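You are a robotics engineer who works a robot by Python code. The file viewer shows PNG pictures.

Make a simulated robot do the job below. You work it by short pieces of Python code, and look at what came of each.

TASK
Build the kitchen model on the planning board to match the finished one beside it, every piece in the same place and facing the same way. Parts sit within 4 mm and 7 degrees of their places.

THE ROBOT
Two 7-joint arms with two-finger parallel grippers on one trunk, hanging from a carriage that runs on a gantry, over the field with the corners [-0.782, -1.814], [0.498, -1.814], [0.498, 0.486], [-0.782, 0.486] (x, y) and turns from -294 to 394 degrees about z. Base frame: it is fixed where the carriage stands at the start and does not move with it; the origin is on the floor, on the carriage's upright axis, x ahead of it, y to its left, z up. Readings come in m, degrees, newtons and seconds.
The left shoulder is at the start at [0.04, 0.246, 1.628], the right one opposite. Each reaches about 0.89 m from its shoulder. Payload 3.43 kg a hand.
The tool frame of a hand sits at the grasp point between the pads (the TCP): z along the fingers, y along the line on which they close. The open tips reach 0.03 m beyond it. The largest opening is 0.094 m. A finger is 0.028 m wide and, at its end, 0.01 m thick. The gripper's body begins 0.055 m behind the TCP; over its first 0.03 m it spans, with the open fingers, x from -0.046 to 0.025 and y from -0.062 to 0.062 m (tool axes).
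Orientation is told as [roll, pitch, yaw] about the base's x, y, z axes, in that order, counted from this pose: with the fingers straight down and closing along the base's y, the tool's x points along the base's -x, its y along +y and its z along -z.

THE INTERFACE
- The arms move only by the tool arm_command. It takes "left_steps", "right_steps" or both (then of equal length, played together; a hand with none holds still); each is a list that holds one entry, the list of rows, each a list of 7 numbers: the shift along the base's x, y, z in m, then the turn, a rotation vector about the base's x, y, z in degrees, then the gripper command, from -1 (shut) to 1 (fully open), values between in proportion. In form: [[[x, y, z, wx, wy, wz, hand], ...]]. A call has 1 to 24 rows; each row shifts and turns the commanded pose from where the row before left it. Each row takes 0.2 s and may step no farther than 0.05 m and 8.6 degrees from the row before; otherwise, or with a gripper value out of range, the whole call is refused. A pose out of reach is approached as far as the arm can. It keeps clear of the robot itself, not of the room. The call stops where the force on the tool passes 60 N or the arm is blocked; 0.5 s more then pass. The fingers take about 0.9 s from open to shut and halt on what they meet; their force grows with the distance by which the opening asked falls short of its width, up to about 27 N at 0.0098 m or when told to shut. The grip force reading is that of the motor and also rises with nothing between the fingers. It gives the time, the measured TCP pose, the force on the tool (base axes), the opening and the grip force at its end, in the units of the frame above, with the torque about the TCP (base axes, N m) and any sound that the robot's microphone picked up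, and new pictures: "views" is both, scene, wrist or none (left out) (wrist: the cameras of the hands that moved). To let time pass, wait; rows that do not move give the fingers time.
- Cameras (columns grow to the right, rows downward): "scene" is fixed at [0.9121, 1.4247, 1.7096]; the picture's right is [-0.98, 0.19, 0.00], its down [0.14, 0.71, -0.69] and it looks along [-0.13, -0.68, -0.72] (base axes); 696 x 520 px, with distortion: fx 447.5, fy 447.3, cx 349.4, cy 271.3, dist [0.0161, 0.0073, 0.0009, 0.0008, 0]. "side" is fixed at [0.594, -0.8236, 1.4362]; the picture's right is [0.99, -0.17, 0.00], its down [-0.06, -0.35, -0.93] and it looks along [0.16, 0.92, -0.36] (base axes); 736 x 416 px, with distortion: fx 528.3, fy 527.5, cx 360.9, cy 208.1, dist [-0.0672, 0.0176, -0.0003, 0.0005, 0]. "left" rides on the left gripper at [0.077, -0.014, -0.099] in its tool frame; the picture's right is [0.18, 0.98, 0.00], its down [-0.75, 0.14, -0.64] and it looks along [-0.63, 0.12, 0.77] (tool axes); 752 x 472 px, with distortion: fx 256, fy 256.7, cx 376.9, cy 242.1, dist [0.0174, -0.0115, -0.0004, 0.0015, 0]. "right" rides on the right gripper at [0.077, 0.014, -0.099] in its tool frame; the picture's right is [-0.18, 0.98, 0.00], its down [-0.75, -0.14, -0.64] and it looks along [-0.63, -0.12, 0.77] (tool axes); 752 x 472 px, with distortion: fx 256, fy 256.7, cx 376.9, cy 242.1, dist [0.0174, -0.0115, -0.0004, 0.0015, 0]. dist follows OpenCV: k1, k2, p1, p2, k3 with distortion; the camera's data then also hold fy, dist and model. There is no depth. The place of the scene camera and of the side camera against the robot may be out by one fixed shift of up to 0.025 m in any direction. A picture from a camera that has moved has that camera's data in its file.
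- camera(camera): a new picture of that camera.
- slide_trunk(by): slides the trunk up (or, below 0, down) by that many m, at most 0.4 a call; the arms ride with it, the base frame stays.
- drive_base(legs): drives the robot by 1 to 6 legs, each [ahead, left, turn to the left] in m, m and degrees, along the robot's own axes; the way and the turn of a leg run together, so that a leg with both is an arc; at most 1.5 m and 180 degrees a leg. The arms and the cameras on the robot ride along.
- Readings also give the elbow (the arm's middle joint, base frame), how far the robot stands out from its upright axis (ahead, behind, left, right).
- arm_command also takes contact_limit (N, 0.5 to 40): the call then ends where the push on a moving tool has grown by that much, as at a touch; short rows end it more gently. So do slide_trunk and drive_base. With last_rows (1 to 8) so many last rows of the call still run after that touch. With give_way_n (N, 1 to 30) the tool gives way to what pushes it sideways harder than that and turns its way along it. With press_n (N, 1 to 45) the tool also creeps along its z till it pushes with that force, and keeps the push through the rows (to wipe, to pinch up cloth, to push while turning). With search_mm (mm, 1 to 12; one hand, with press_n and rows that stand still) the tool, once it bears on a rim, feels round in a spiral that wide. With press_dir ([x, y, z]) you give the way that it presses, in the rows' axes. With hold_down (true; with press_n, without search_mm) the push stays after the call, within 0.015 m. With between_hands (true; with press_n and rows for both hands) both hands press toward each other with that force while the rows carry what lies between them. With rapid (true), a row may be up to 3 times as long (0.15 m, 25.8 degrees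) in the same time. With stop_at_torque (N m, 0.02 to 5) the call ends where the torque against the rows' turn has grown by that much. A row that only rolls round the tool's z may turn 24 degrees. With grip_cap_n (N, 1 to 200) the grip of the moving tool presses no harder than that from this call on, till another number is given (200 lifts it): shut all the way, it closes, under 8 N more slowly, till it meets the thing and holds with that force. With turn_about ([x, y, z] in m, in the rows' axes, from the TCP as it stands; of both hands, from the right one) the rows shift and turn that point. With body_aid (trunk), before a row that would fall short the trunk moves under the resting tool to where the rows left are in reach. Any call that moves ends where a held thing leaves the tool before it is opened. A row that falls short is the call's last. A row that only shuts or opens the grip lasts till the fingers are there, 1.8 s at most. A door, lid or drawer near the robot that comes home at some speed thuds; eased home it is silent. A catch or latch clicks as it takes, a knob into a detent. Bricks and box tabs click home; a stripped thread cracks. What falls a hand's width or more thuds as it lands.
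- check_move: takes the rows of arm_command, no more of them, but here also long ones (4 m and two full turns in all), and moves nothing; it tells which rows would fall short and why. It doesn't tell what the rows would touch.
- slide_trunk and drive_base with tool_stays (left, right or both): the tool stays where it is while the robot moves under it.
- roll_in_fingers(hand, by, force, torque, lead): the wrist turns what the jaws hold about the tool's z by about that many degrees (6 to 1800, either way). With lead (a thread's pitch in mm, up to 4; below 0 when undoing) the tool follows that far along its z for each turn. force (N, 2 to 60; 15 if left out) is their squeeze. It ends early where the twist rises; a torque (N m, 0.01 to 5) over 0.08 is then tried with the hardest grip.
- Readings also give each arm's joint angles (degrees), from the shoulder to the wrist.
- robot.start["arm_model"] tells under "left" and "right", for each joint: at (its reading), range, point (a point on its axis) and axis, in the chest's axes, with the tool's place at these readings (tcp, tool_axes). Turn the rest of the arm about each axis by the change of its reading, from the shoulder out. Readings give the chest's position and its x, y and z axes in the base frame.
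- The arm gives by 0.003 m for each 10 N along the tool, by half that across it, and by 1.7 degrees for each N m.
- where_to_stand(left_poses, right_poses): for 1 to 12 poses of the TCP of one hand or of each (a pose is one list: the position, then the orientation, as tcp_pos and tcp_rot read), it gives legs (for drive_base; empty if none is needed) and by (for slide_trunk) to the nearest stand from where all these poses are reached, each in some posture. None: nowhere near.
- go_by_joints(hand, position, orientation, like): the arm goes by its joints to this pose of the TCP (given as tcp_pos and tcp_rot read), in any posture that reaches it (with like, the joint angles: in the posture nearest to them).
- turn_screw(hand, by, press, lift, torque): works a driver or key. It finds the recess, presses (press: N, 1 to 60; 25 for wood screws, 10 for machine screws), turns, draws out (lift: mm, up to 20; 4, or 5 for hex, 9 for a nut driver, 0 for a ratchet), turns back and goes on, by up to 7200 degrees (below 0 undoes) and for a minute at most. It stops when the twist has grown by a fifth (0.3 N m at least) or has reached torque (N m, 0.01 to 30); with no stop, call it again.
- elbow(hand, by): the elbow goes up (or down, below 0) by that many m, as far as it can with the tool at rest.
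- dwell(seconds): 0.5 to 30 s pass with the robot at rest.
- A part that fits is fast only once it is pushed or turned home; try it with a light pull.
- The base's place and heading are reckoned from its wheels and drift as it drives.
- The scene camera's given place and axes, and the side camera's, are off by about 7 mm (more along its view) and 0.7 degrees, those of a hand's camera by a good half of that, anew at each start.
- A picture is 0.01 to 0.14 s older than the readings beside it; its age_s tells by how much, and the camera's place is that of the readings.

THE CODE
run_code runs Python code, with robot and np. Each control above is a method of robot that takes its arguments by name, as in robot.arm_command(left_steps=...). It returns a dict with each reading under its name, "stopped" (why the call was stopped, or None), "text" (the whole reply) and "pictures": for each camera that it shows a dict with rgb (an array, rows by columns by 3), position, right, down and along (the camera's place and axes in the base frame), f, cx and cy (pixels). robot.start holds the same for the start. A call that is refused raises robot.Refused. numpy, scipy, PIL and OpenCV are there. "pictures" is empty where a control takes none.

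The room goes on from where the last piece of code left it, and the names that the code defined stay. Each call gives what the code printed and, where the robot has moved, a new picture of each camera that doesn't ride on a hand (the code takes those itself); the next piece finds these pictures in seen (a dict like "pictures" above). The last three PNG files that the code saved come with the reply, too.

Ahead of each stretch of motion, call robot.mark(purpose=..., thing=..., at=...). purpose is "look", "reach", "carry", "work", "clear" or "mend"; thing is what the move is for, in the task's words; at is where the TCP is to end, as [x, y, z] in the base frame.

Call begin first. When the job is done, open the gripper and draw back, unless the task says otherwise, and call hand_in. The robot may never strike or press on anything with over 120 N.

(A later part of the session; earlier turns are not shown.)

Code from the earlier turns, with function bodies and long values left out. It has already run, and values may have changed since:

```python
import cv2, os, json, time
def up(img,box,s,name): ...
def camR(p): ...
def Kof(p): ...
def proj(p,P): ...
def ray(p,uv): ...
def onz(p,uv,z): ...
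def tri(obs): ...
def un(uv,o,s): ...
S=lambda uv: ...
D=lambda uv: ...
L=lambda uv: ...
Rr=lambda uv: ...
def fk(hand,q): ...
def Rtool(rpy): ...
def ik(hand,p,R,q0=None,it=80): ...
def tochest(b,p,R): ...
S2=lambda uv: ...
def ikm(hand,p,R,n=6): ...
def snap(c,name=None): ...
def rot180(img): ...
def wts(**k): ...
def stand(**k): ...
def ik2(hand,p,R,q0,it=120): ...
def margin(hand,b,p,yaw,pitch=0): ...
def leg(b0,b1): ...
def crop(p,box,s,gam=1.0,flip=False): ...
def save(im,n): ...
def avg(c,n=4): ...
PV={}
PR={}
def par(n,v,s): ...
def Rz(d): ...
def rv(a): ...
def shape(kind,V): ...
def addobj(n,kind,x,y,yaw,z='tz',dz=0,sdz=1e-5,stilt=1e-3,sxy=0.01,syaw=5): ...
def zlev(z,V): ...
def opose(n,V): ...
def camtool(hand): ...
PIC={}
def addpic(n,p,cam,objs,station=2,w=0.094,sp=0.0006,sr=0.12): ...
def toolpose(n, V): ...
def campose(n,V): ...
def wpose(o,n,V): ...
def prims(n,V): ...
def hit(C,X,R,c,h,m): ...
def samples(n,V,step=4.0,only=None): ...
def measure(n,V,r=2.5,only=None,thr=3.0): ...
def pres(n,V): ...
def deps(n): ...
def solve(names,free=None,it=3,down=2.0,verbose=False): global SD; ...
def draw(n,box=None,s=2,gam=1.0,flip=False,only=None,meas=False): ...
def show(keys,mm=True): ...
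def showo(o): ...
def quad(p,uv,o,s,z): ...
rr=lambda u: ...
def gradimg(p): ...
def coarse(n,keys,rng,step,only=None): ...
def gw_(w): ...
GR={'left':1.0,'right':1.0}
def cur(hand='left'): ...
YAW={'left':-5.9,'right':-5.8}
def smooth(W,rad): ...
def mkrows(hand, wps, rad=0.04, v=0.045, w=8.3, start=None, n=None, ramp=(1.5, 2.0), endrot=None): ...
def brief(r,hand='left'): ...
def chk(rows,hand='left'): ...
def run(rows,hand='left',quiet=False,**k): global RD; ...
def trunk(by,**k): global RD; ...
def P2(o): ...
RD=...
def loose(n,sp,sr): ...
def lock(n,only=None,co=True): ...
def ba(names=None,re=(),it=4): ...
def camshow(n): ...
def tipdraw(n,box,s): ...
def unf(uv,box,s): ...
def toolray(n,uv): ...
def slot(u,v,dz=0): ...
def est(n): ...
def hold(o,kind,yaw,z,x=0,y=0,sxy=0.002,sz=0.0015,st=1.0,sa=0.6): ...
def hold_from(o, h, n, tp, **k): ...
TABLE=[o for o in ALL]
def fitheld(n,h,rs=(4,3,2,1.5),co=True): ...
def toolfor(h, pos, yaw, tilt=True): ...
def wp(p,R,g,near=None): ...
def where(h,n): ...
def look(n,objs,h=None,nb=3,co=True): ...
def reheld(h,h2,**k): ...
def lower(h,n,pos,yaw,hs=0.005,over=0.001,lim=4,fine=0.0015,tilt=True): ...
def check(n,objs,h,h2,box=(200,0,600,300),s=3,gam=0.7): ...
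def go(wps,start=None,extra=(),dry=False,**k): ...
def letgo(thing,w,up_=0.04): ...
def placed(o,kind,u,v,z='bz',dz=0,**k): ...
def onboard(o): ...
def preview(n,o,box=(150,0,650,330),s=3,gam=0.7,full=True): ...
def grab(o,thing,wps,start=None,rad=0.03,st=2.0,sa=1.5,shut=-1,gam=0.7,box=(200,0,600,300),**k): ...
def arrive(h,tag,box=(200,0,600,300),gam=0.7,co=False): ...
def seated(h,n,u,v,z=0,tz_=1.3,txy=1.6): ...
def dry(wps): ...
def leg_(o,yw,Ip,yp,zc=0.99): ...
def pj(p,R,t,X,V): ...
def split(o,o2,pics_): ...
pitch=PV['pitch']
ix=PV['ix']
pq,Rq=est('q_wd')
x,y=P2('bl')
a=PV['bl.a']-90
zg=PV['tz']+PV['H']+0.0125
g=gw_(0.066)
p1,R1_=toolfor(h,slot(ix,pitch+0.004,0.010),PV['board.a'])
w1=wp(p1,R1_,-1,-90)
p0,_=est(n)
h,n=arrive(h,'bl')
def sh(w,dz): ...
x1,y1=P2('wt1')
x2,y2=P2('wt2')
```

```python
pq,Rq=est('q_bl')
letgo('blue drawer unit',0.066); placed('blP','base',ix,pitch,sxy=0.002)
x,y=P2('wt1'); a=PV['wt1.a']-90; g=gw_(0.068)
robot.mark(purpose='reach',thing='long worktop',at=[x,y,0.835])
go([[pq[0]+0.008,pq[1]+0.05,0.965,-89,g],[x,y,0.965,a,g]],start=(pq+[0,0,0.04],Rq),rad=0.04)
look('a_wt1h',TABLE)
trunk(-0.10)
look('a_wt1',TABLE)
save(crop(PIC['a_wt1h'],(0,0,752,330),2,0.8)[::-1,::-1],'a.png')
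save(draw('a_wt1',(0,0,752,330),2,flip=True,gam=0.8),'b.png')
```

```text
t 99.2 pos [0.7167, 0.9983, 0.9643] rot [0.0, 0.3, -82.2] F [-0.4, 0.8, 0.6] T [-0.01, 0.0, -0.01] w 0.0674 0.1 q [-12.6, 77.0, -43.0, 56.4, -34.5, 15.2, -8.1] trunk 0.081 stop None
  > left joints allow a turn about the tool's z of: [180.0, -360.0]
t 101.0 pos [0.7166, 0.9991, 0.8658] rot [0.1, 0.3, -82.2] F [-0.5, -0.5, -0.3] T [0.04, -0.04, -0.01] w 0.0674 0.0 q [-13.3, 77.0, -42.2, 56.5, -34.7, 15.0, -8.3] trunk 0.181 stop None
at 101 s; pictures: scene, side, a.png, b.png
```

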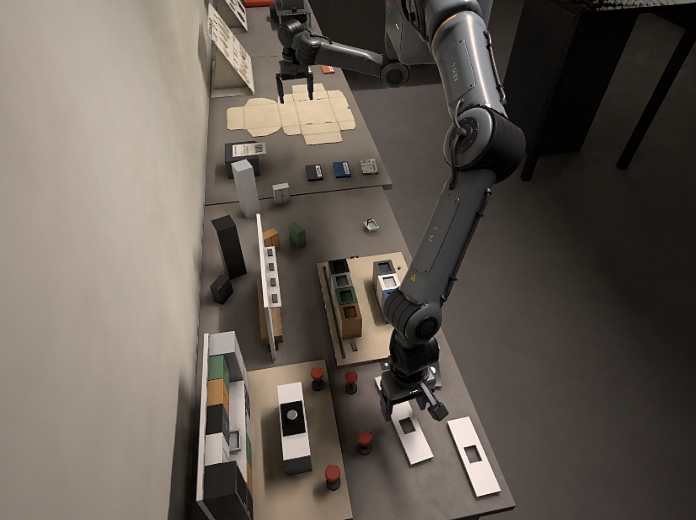

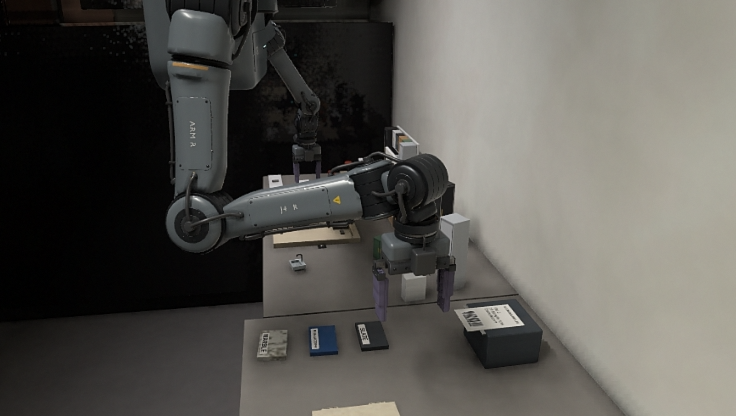

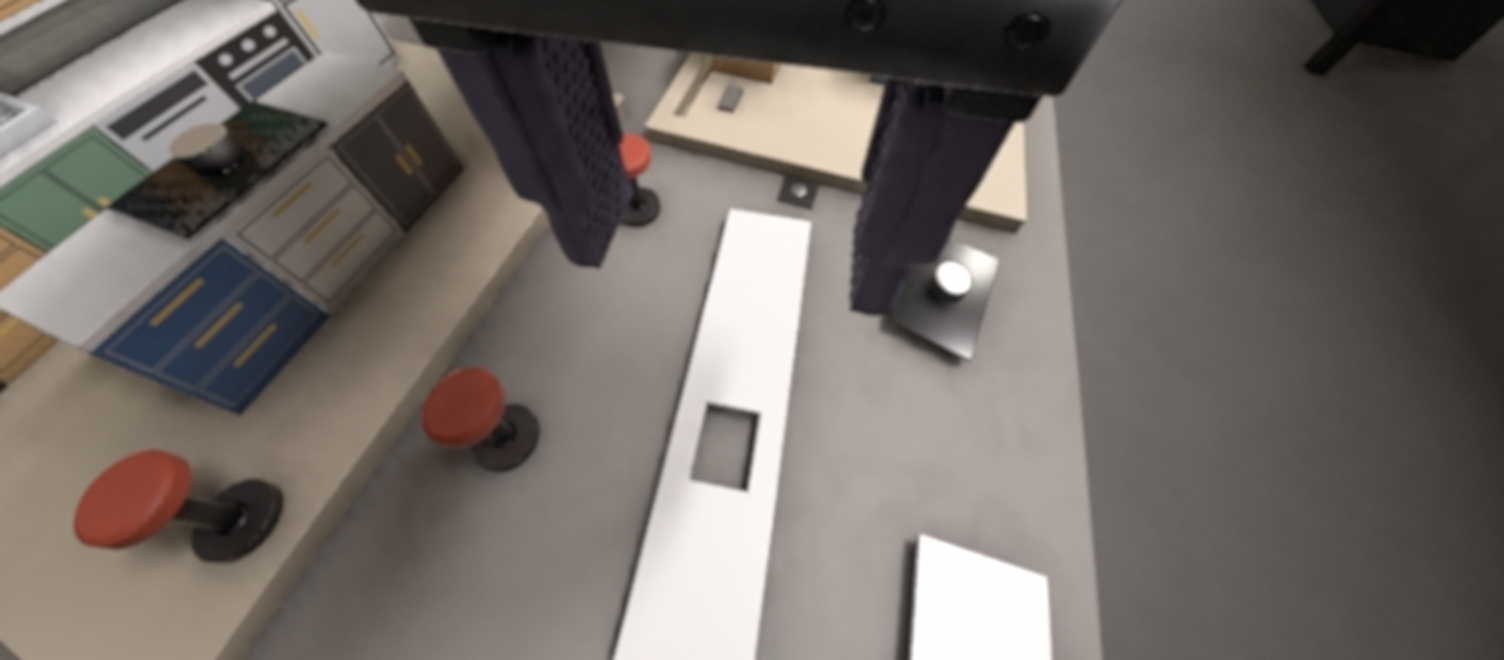

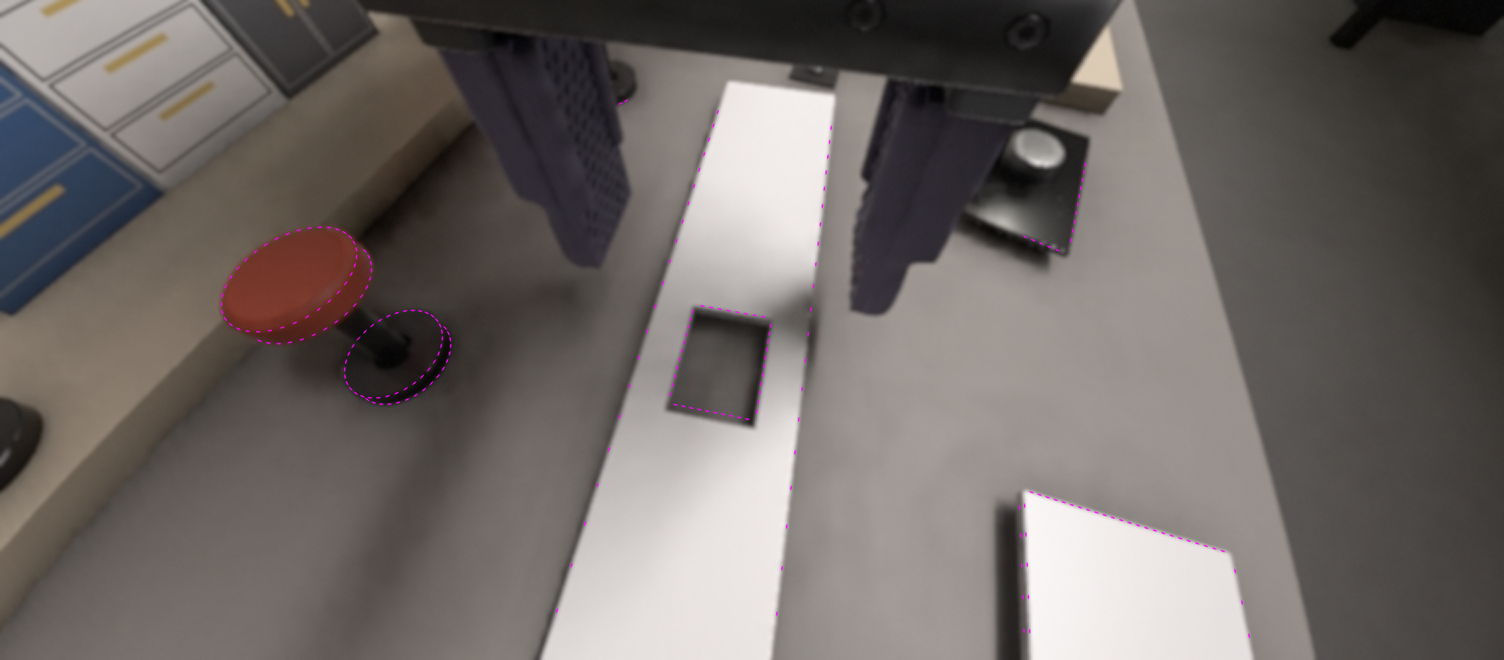

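```python
for uv in((222.5,282.5),(571,325)):
    o,d=toolray('L3',uv); print(o+d*(-0.055-o[2])/d[2])
s=open('lib.py').read()
s=s[s.index('def samples'):s.index('def measure')].replace("G=[((0,0,-0.1),(0.026,0.064,0.049))]","G=[((0,0,-0.1),(0.0245,0.047,0.0445)),((0,w+0.012,-0.055),(0.016,0.012,0.012)),((0,-w-0.012,-0.055),(0.016,0.012,0.012))]")
s=s.replace("m=min(int(max(1,(Lp-4)/step)),24)","m=min(int(max(1,(Lp-4)/step)),40)")
exec(s)
PV['hw']=0.0325;PR['hw']=(0.0325,0.002);PV['h1y']=0.0255
for r_ in(3,2):
    for nn in('a_wt1h','a_wt1'): measure(nn,PV,r_)
    ba(it=3)
for o in('wt1','wt2','hob','st1','st2'): showo(o)
show(['tz','tt','td','td2','tl1','tl2','h1x','h1y','h2x','h2y','hd','hw','ot','od','ow','opx','opy','oph','opr','uh','ut','ur','ub','ubr','p1x','p1y','p2x','p2y','pr','ph'])
camshow('a_wt1')
save(draw('a_wt1',(120,0,480,300),4,flip=True,gam=0.8),'a.png')
save(crop(PIC['a_wt1h'],(530,160,752,330),6,0.8)[::-1,::-1],'b.png')
save(np.hstack([crop(PIC['a_wt1'],(190,190,290,290),7,0.6)[::-1,::-1],crop(PIC['a_wt1h'],(230,130,330,230),7,0.6)[::-1,::-1]]),'c.png')
```

```text
[ 0.0219 -0.0473 -0.055 ]
[ 0.0222  0.0495 -0.055 ]
wt1.x=715.55±0.32 wt1.y=997.83±0.40 wt1.z=8.70±0.55 wt1.a=7.41±0.07
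wt2.x=599.88±0.40 wt2.y=1104.67±0.48 wt2.z=9.06±0.52 wt2.a=1.53±0.12
hob.x=623.31±0.33 hob.y=913.17±0.46 hob.z=8.90±0.80 hob.a=-11.49±0.33
st1.x=810.25±0.32 st1.y=912.29±0.34
st2.x=809.51±0.38 st2.y=1049.43±0.35
tz=800.68±0.33 tt=2.00±0.56 td=49.41±0.12 td2=48.83±0.30 tl1=203.13±0.71 tl2=151.73±0.69 h1x=-0.07±0.07 h1y=25.53±0.29 h2x=-0.22±0.30 h2y=-0.08±0.44 hd=25.34±0.12 hw=31.88±0.14 ot=1.87±1.05 od=41.59±0.34 ow=64.24±0.88 opx=0.18±0.40 opy=0.56±0.58 oph=11.33±0.77 opr=9.55±0.30 uh=53.88±0.22 ut=7.15±0.24 ur=13.86±0.07 ub=5.75±0.30 ubr=13.71±0.09 p1x=-175.50±0.17 p1y=-105.34±0.16 p2x=-175.33±0.16 p2y=105.08±0.14 pr=3.72±0.05 ph=4.64±0.16
a_wt1.tx=0.59±0.27 a_wt1.rx=0.04±0.07 a_wt1.ty=0.20±0.30 a_wt1.ry=0.08±0.08 a_wt1.tz=0.48±0.23 a_wt1.rz=-0.02±0.06
at 101 s; pictures: a.png, b.png, c.png
```

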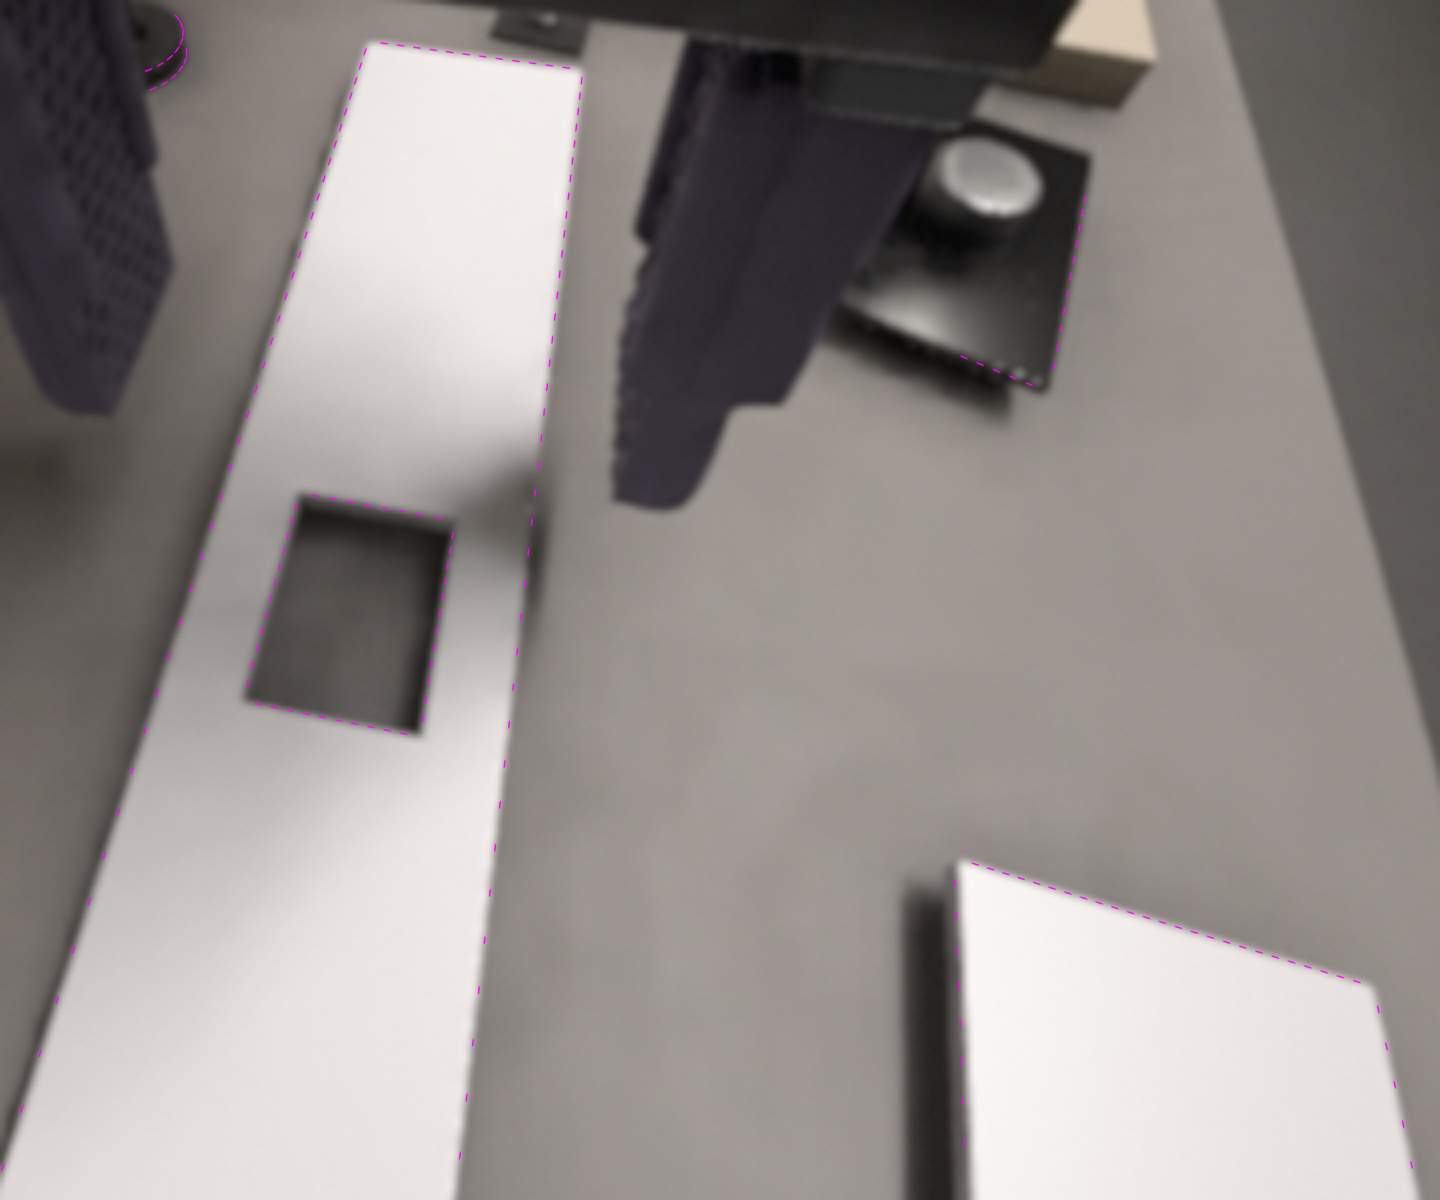

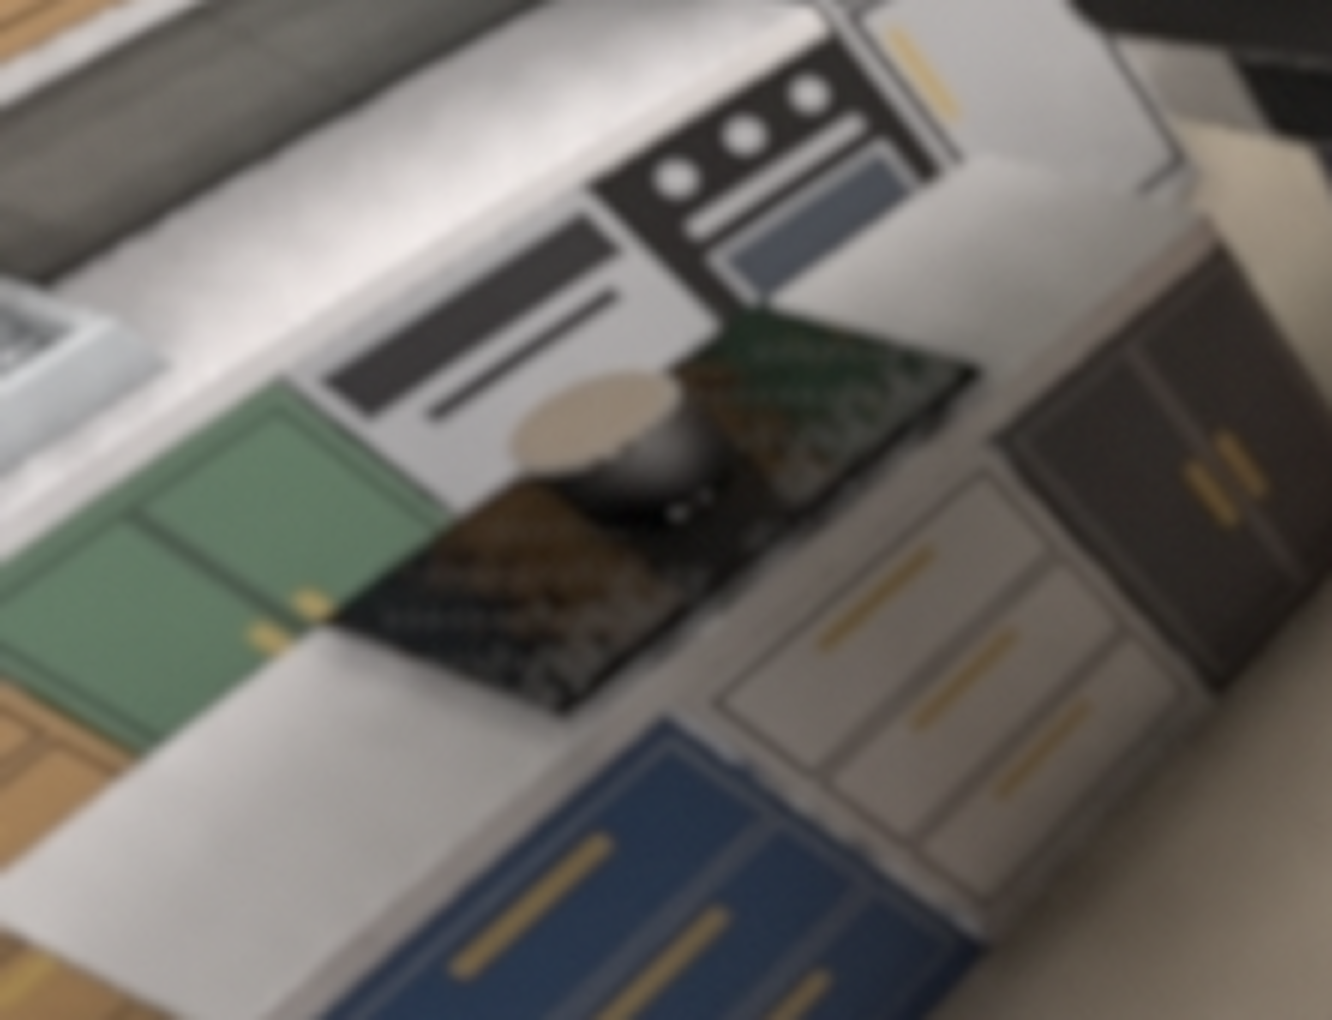

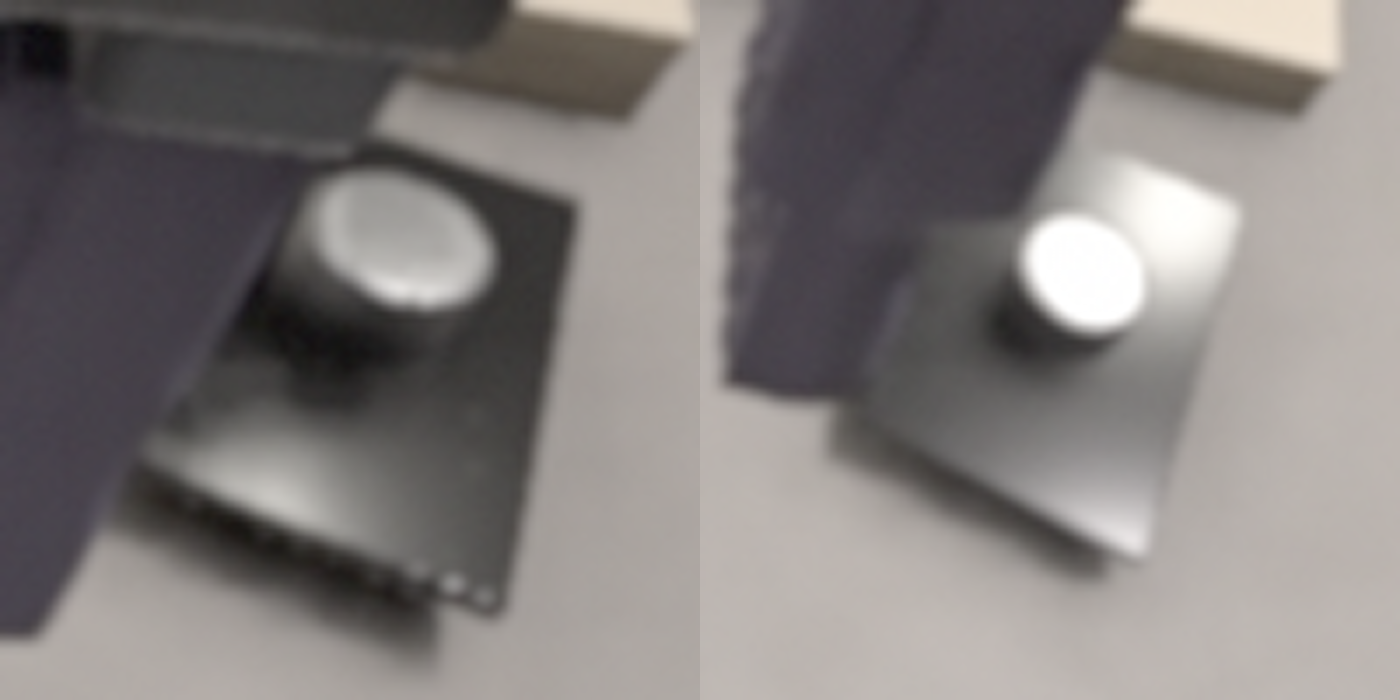

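```python
_shape0=shape
def shape(kind,V):
    o=_shape0(kind,V)
    if kind in('wt1','wt2','hob'):
        k,c,hh=o[0]; o[0]=('hole',(c[0],c[1],2*hh[2]),(hh[0],hh[1],0)); o.append(('occ',c,(hh[0]-0.001,hh[1]-0.001,hh[2]-0.0005)))
    return o
for o in('wt1','wt2'): PV[o+'.z']=PV[o+'.z']+PV['tt']-0.006; PR[o+'.z']=(0.005,0.001)
par('tt',0.006,0.0002); par('ot',0.002,0.0003); PR['hob.z']=(0.009,0.002)
for nn in PIC:
    on=[o for o in('wt1','wt2','hob') if o in PIC[nn]['objs']]
    measure(nn,PV,1.8,only=on)
ba(it=3)
for o in('wt1','wt2','hob'): showo(o)
show(['td','td2','tl1','tl2','hd','hw','h1y','od','ow','oph','opr'])
x,y=P2('wt1'); a=PV['wt1.a']-90; zg=PV['tz']+0.0345
h,n=grab('wt1','long worktop',[[x,y,zg+0.012,a,g],[x,y,zg,a,g]],start=est('a_wt1'),v=0.015,st=1.0,box=(150,0,650,330))
assert 0.044<RD['left_grip_width']<0.052
```

```text
wt1.x=715.45±0.31 wt1.y=997.74±0.37 wt1.z=4.36±0.28 wt1.a=7.47±0.06
wt2.x=599.69±0.39 wt2.y=1104.77±0.45 wt2.z=4.65±0.32 wt2.a=1.53±0.10
hob.x=623.39±0.32 hob.y=913.39±0.34 hob.z=8.38±0.40 hob.a=-11.42±0.29
td=49.55±0.09 td2=49.36±0.12 tl1=203.75±0.45 tl2=152.57±0.47 hd=25.38±0.12 hw=31.94±0.14 h1y=25.42±0.22 od=41.73±0.29 ow=64.99±0.42 oph=12.02±0.63 opr=9.41±0.31
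t 103.3 pos [0.7161, 0.9955, 0.834] rot [-0.3, -0.3, -82.7] F [-1.2, -0.9, 0.2] T [0.0, 0.01, -0.04] w 0.048 26.9 q [-5.3, 69.8, -45.7, 46.1, -37.7, 15.3, -15.5] trunk 0.181 stop None
  > left joints allow a turn about the tool's z of: [180.0, -360.0]
wt1H7.x=-0.80±0.08 wt1H7.y=0.16±0.06 wt1H7.z=-28.57±0.23 wt1H7.a=89.88±0.06 wt1H7.rx=-0.13±0.53 wt1H7.ry=-0.09±0.18
at 103 s; pictures: scene, side, b.png
```

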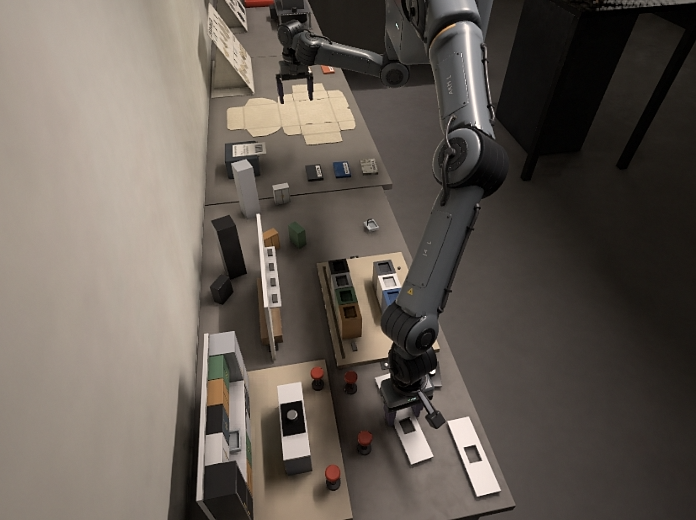

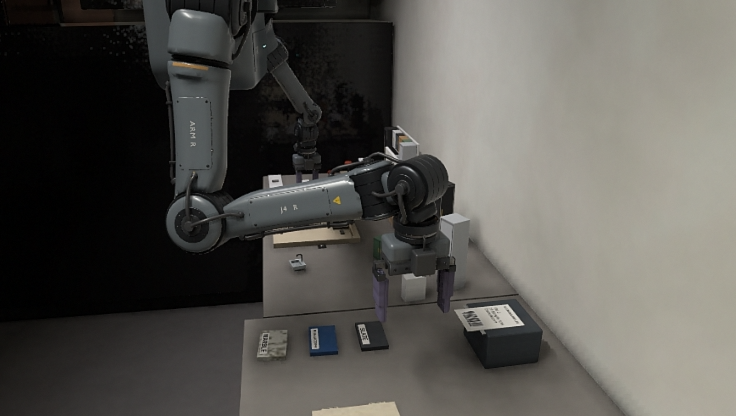

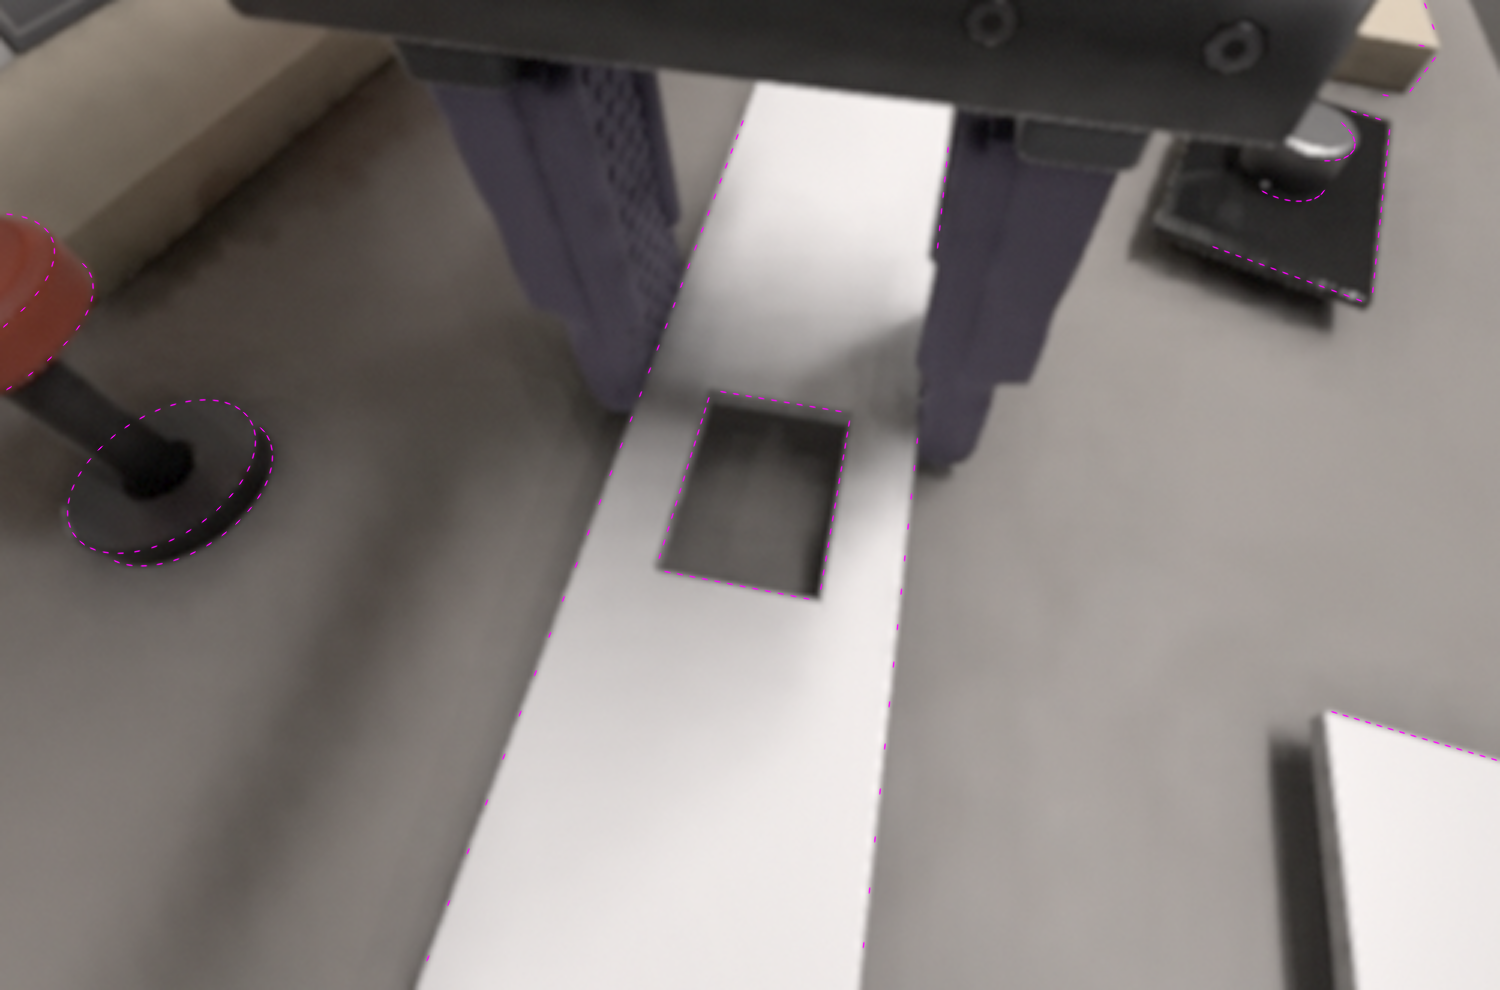

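```python
UZ=PV['H']
p1,R1_=toolfor(h,slot(-0.0002,0,UZ+0.013),PV['board.a'],tilt=False); w1=wp(p1,R1_,-1,-90); p0,_=est(n)
robot.mark(purpose='carry',thing='long worktop',at=list(p1-[0,0,0.013]))
go([[p0[0],p0[1],0.952,YAW['left'],-1],[p1[0],p1[1],0.952]+w1[3:],w1],rad=[0.04,0.02],start=est(n),v=0.04)
h,n=arrive(h,'wt1',box=(150,0,650,330))
```

```text
t 106.4 pos [0.7826, 0.6849, 0.9287] rot [-0.1, 0.0, -89.9] F [-0.4, 0.2, -1.3] T [-0.01, 0.0, 0.02] w 0.048 26.4 q [-14.7, 75.5, -26.2, 112.2, -55.4, -27.8, 21.0] trunk 0.181 stop None
  > left joints allow a turn about the tool's z of: [190.0, -160.0]
wt1H7p.x=-0.73±0.10 wt1H7p.y=0.28±0.08 wt1H7p.z=-28.65±0.27 wt1H7p.a=89.88±0.07 wt1H7p.rx=-0.36±0.59 wt1H7p.ry=-0.15±0.23
piece on board [-1.5784 -0.1206 84.5387] [ 0.1863  0.344  -0.0612]
at 106 s; pictures: scene, side, a.png
```

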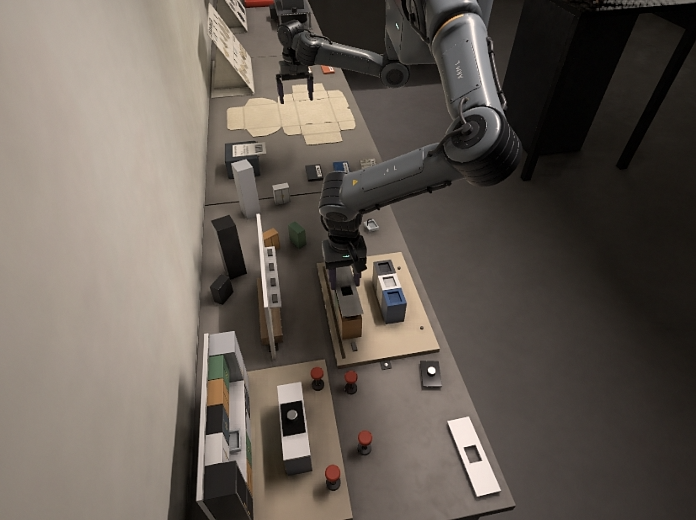

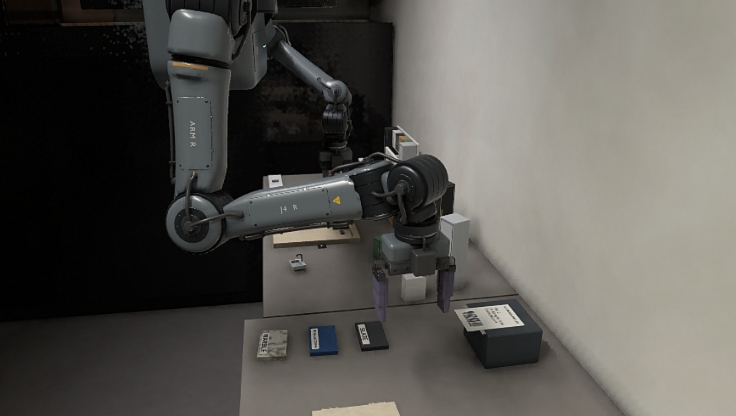

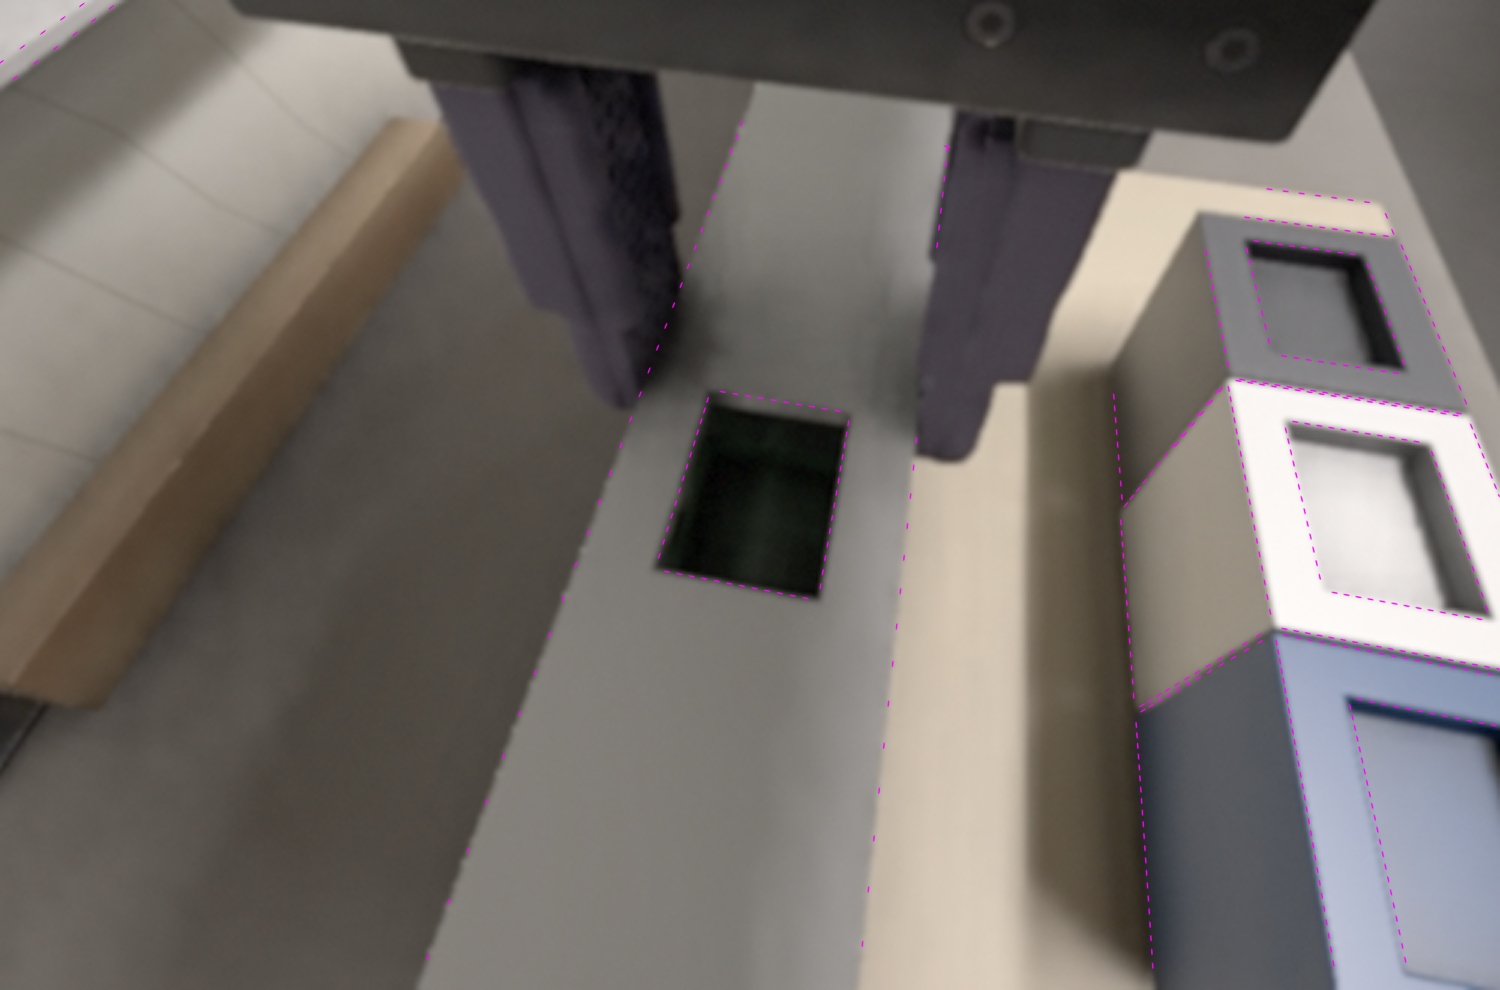

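```python
ba(it=3)
for o in('ovP','dwP','gbP','odP','dgP','wdP','blP'): onboard(o)
print(where(h,n)); UZ=PV['H']; show(['H','bt','tz'])
lower(h,n,slot(-0.0002,0,UZ),PV['board.a'],hs=0.007,tilt=False)
check('q_wt1',TABLE,h,h+'q',box=(150,0,650,330))
```

```text
ovP [ -0.43 -76.27   0.  ] [-0.76  0.    0.  ]
dwP [  0.42 -26.03   0.  ] [0.28 0.   0.  ]
gbP [-0.36 25.85  0.  ] [-0.21  0.    0.  ]
odP [ 0.3  76.94  0.  ] [0.07 0.   0.  ]
dgP [-115.61  -50.16    0.  ] [0.22 0.   0.  ]
wdP [-115.29    0.19    0.  ] [0.1 0.  0. ]
blP [-114.8    51.43    0.  ] [0.12 0.   0.  ]
(array([-1.3075, -0.3084, 84.3148]), array([ 0.1343,  0.3854, -0.0639]))
H=71.38±0.09 bt=16.00±0.06 tz=800.68±0.32
correction [ 1.0722  0.2954 -5.9331] [ 0.0264 -0.0673 -0.1346] seat z 0.9168
t 108.5 pos [0.7841, 0.6849, 0.9201] rot [-0.1, 0.1, -90.3] F [-0.4, -0.4, -1.2] T [0.01, -0.03, -0.01] w 0.048 26.8 q [-14.0, 73.9, -26.9, 110.3, -55.2, -28.3, 18.8] trunk 0.181 stop stopped in row 8 (left hand): the force on the tool changed by as much as was asked; the commanded pose now lies on the row's line, as far along as the tool got
  > left joints allow a turn about the tool's z of: [190.0, -170.0]
  > stopped in row 8 (left hand): the force on the tool changed by as much as was asked; the commanded pose now lies on the row's line, as far along as the tool got
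wt1H7pq.x=-0.76±0.10 wt1H7pq.y=0.25±0.07 wt1H7pq.z=-28.70±0.25 wt1H7pq.a=89.92±0.07 wt1H7pq.rx=-0.60±0.53 wt1H7pq.ry=0.13±0.22
piece on board [ 1.1592  0.3236 74.1256] [-0.3275  0.6477  0.1564]
at 108 s; pictures: scene, side, a.png
```

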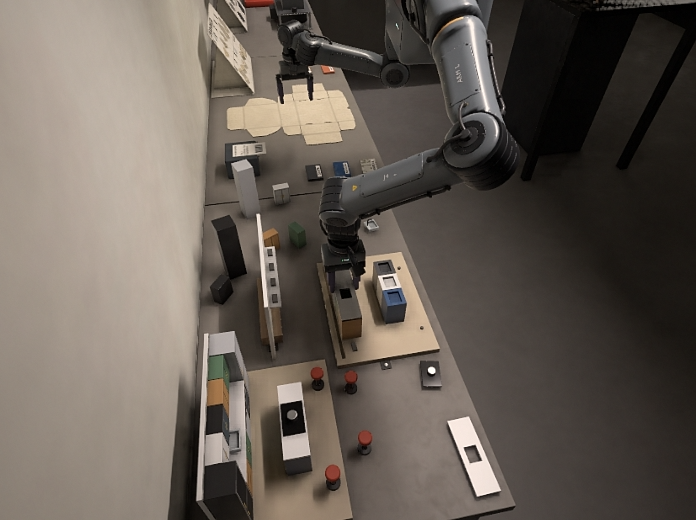

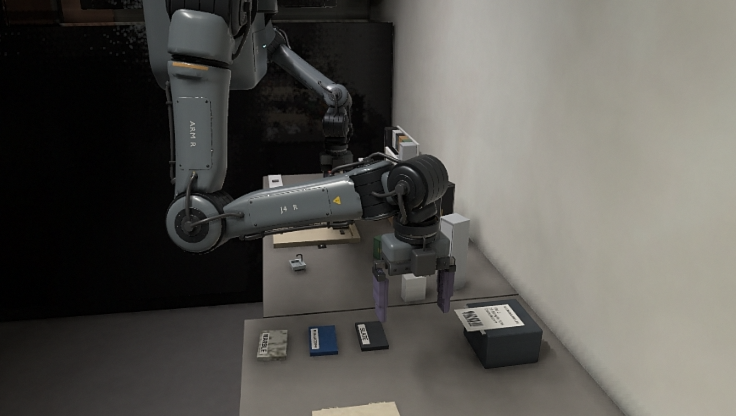

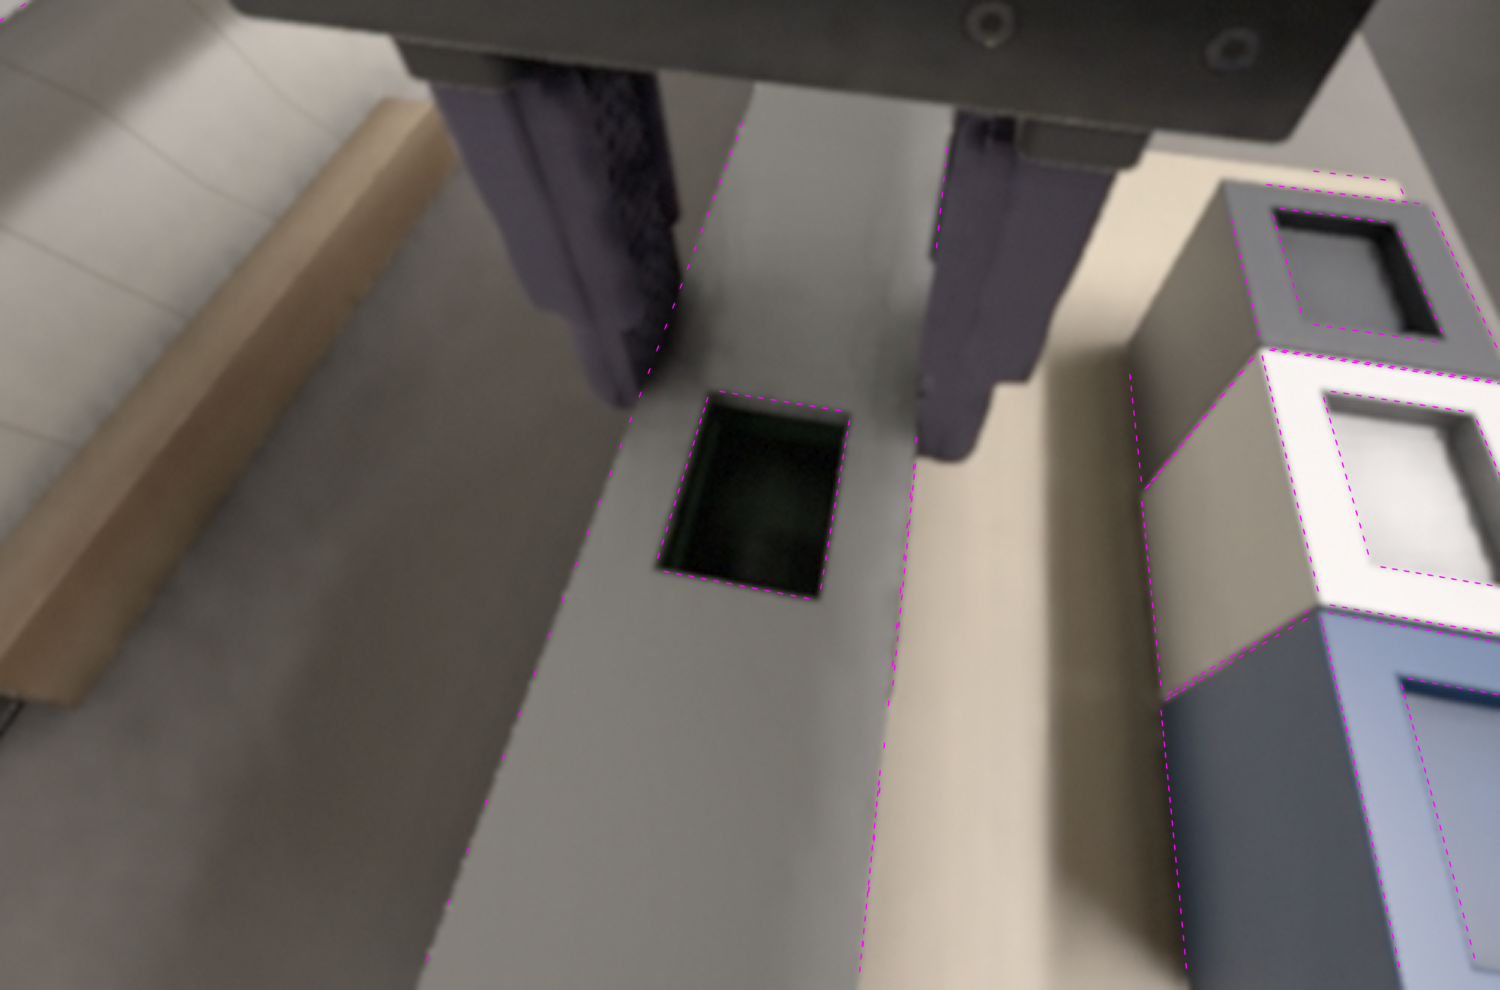

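```python
gq=GR['left']
run([[-0.0008,-0.0001,0,0,0,0.15,gq],[-0.0008,-0.0001,0,0,0,0.15,gq],[0,0,-0.001,0,0,0,gq],[0,0,-0.001,0,0,0,gq],[0,0,-0.001,0,0,0,gq]],contact_limit=4)
check('q_wt1b',TABLE,h+'q',h+'r',box=(150,0,650,330))
```

```text
t 109.8 pos [0.7825, 0.6865, 0.9177] rot [0.0, 0.0, -89.8] F [-1.4, -0.7, 2.1] T [0.02, -0.07, 0.03] w 0.048 27.1 q [-14.4, 73.9, -27.0, 110.2, -54.4, -28.3, 18.9] trunk 0.181 stop None
  > left joints allow a turn about the tool's z of: [190.0, -170.0]
wt1H7pr.x=-0.68±0.09 wt1H7pr.y=0.37±0.07 wt1H7pr.z=-29.04±0.23 wt1H7pr.a=89.97±0.07 wt1H7pr.rx=-0.32±0.53 wt1H7pr.ry=0.24±0.22
piece on board [-0.3888  0.5662 71.9213] [0.2628 0.3527 0.1911]
at 110 s; pictures: scene, side, a.png
```

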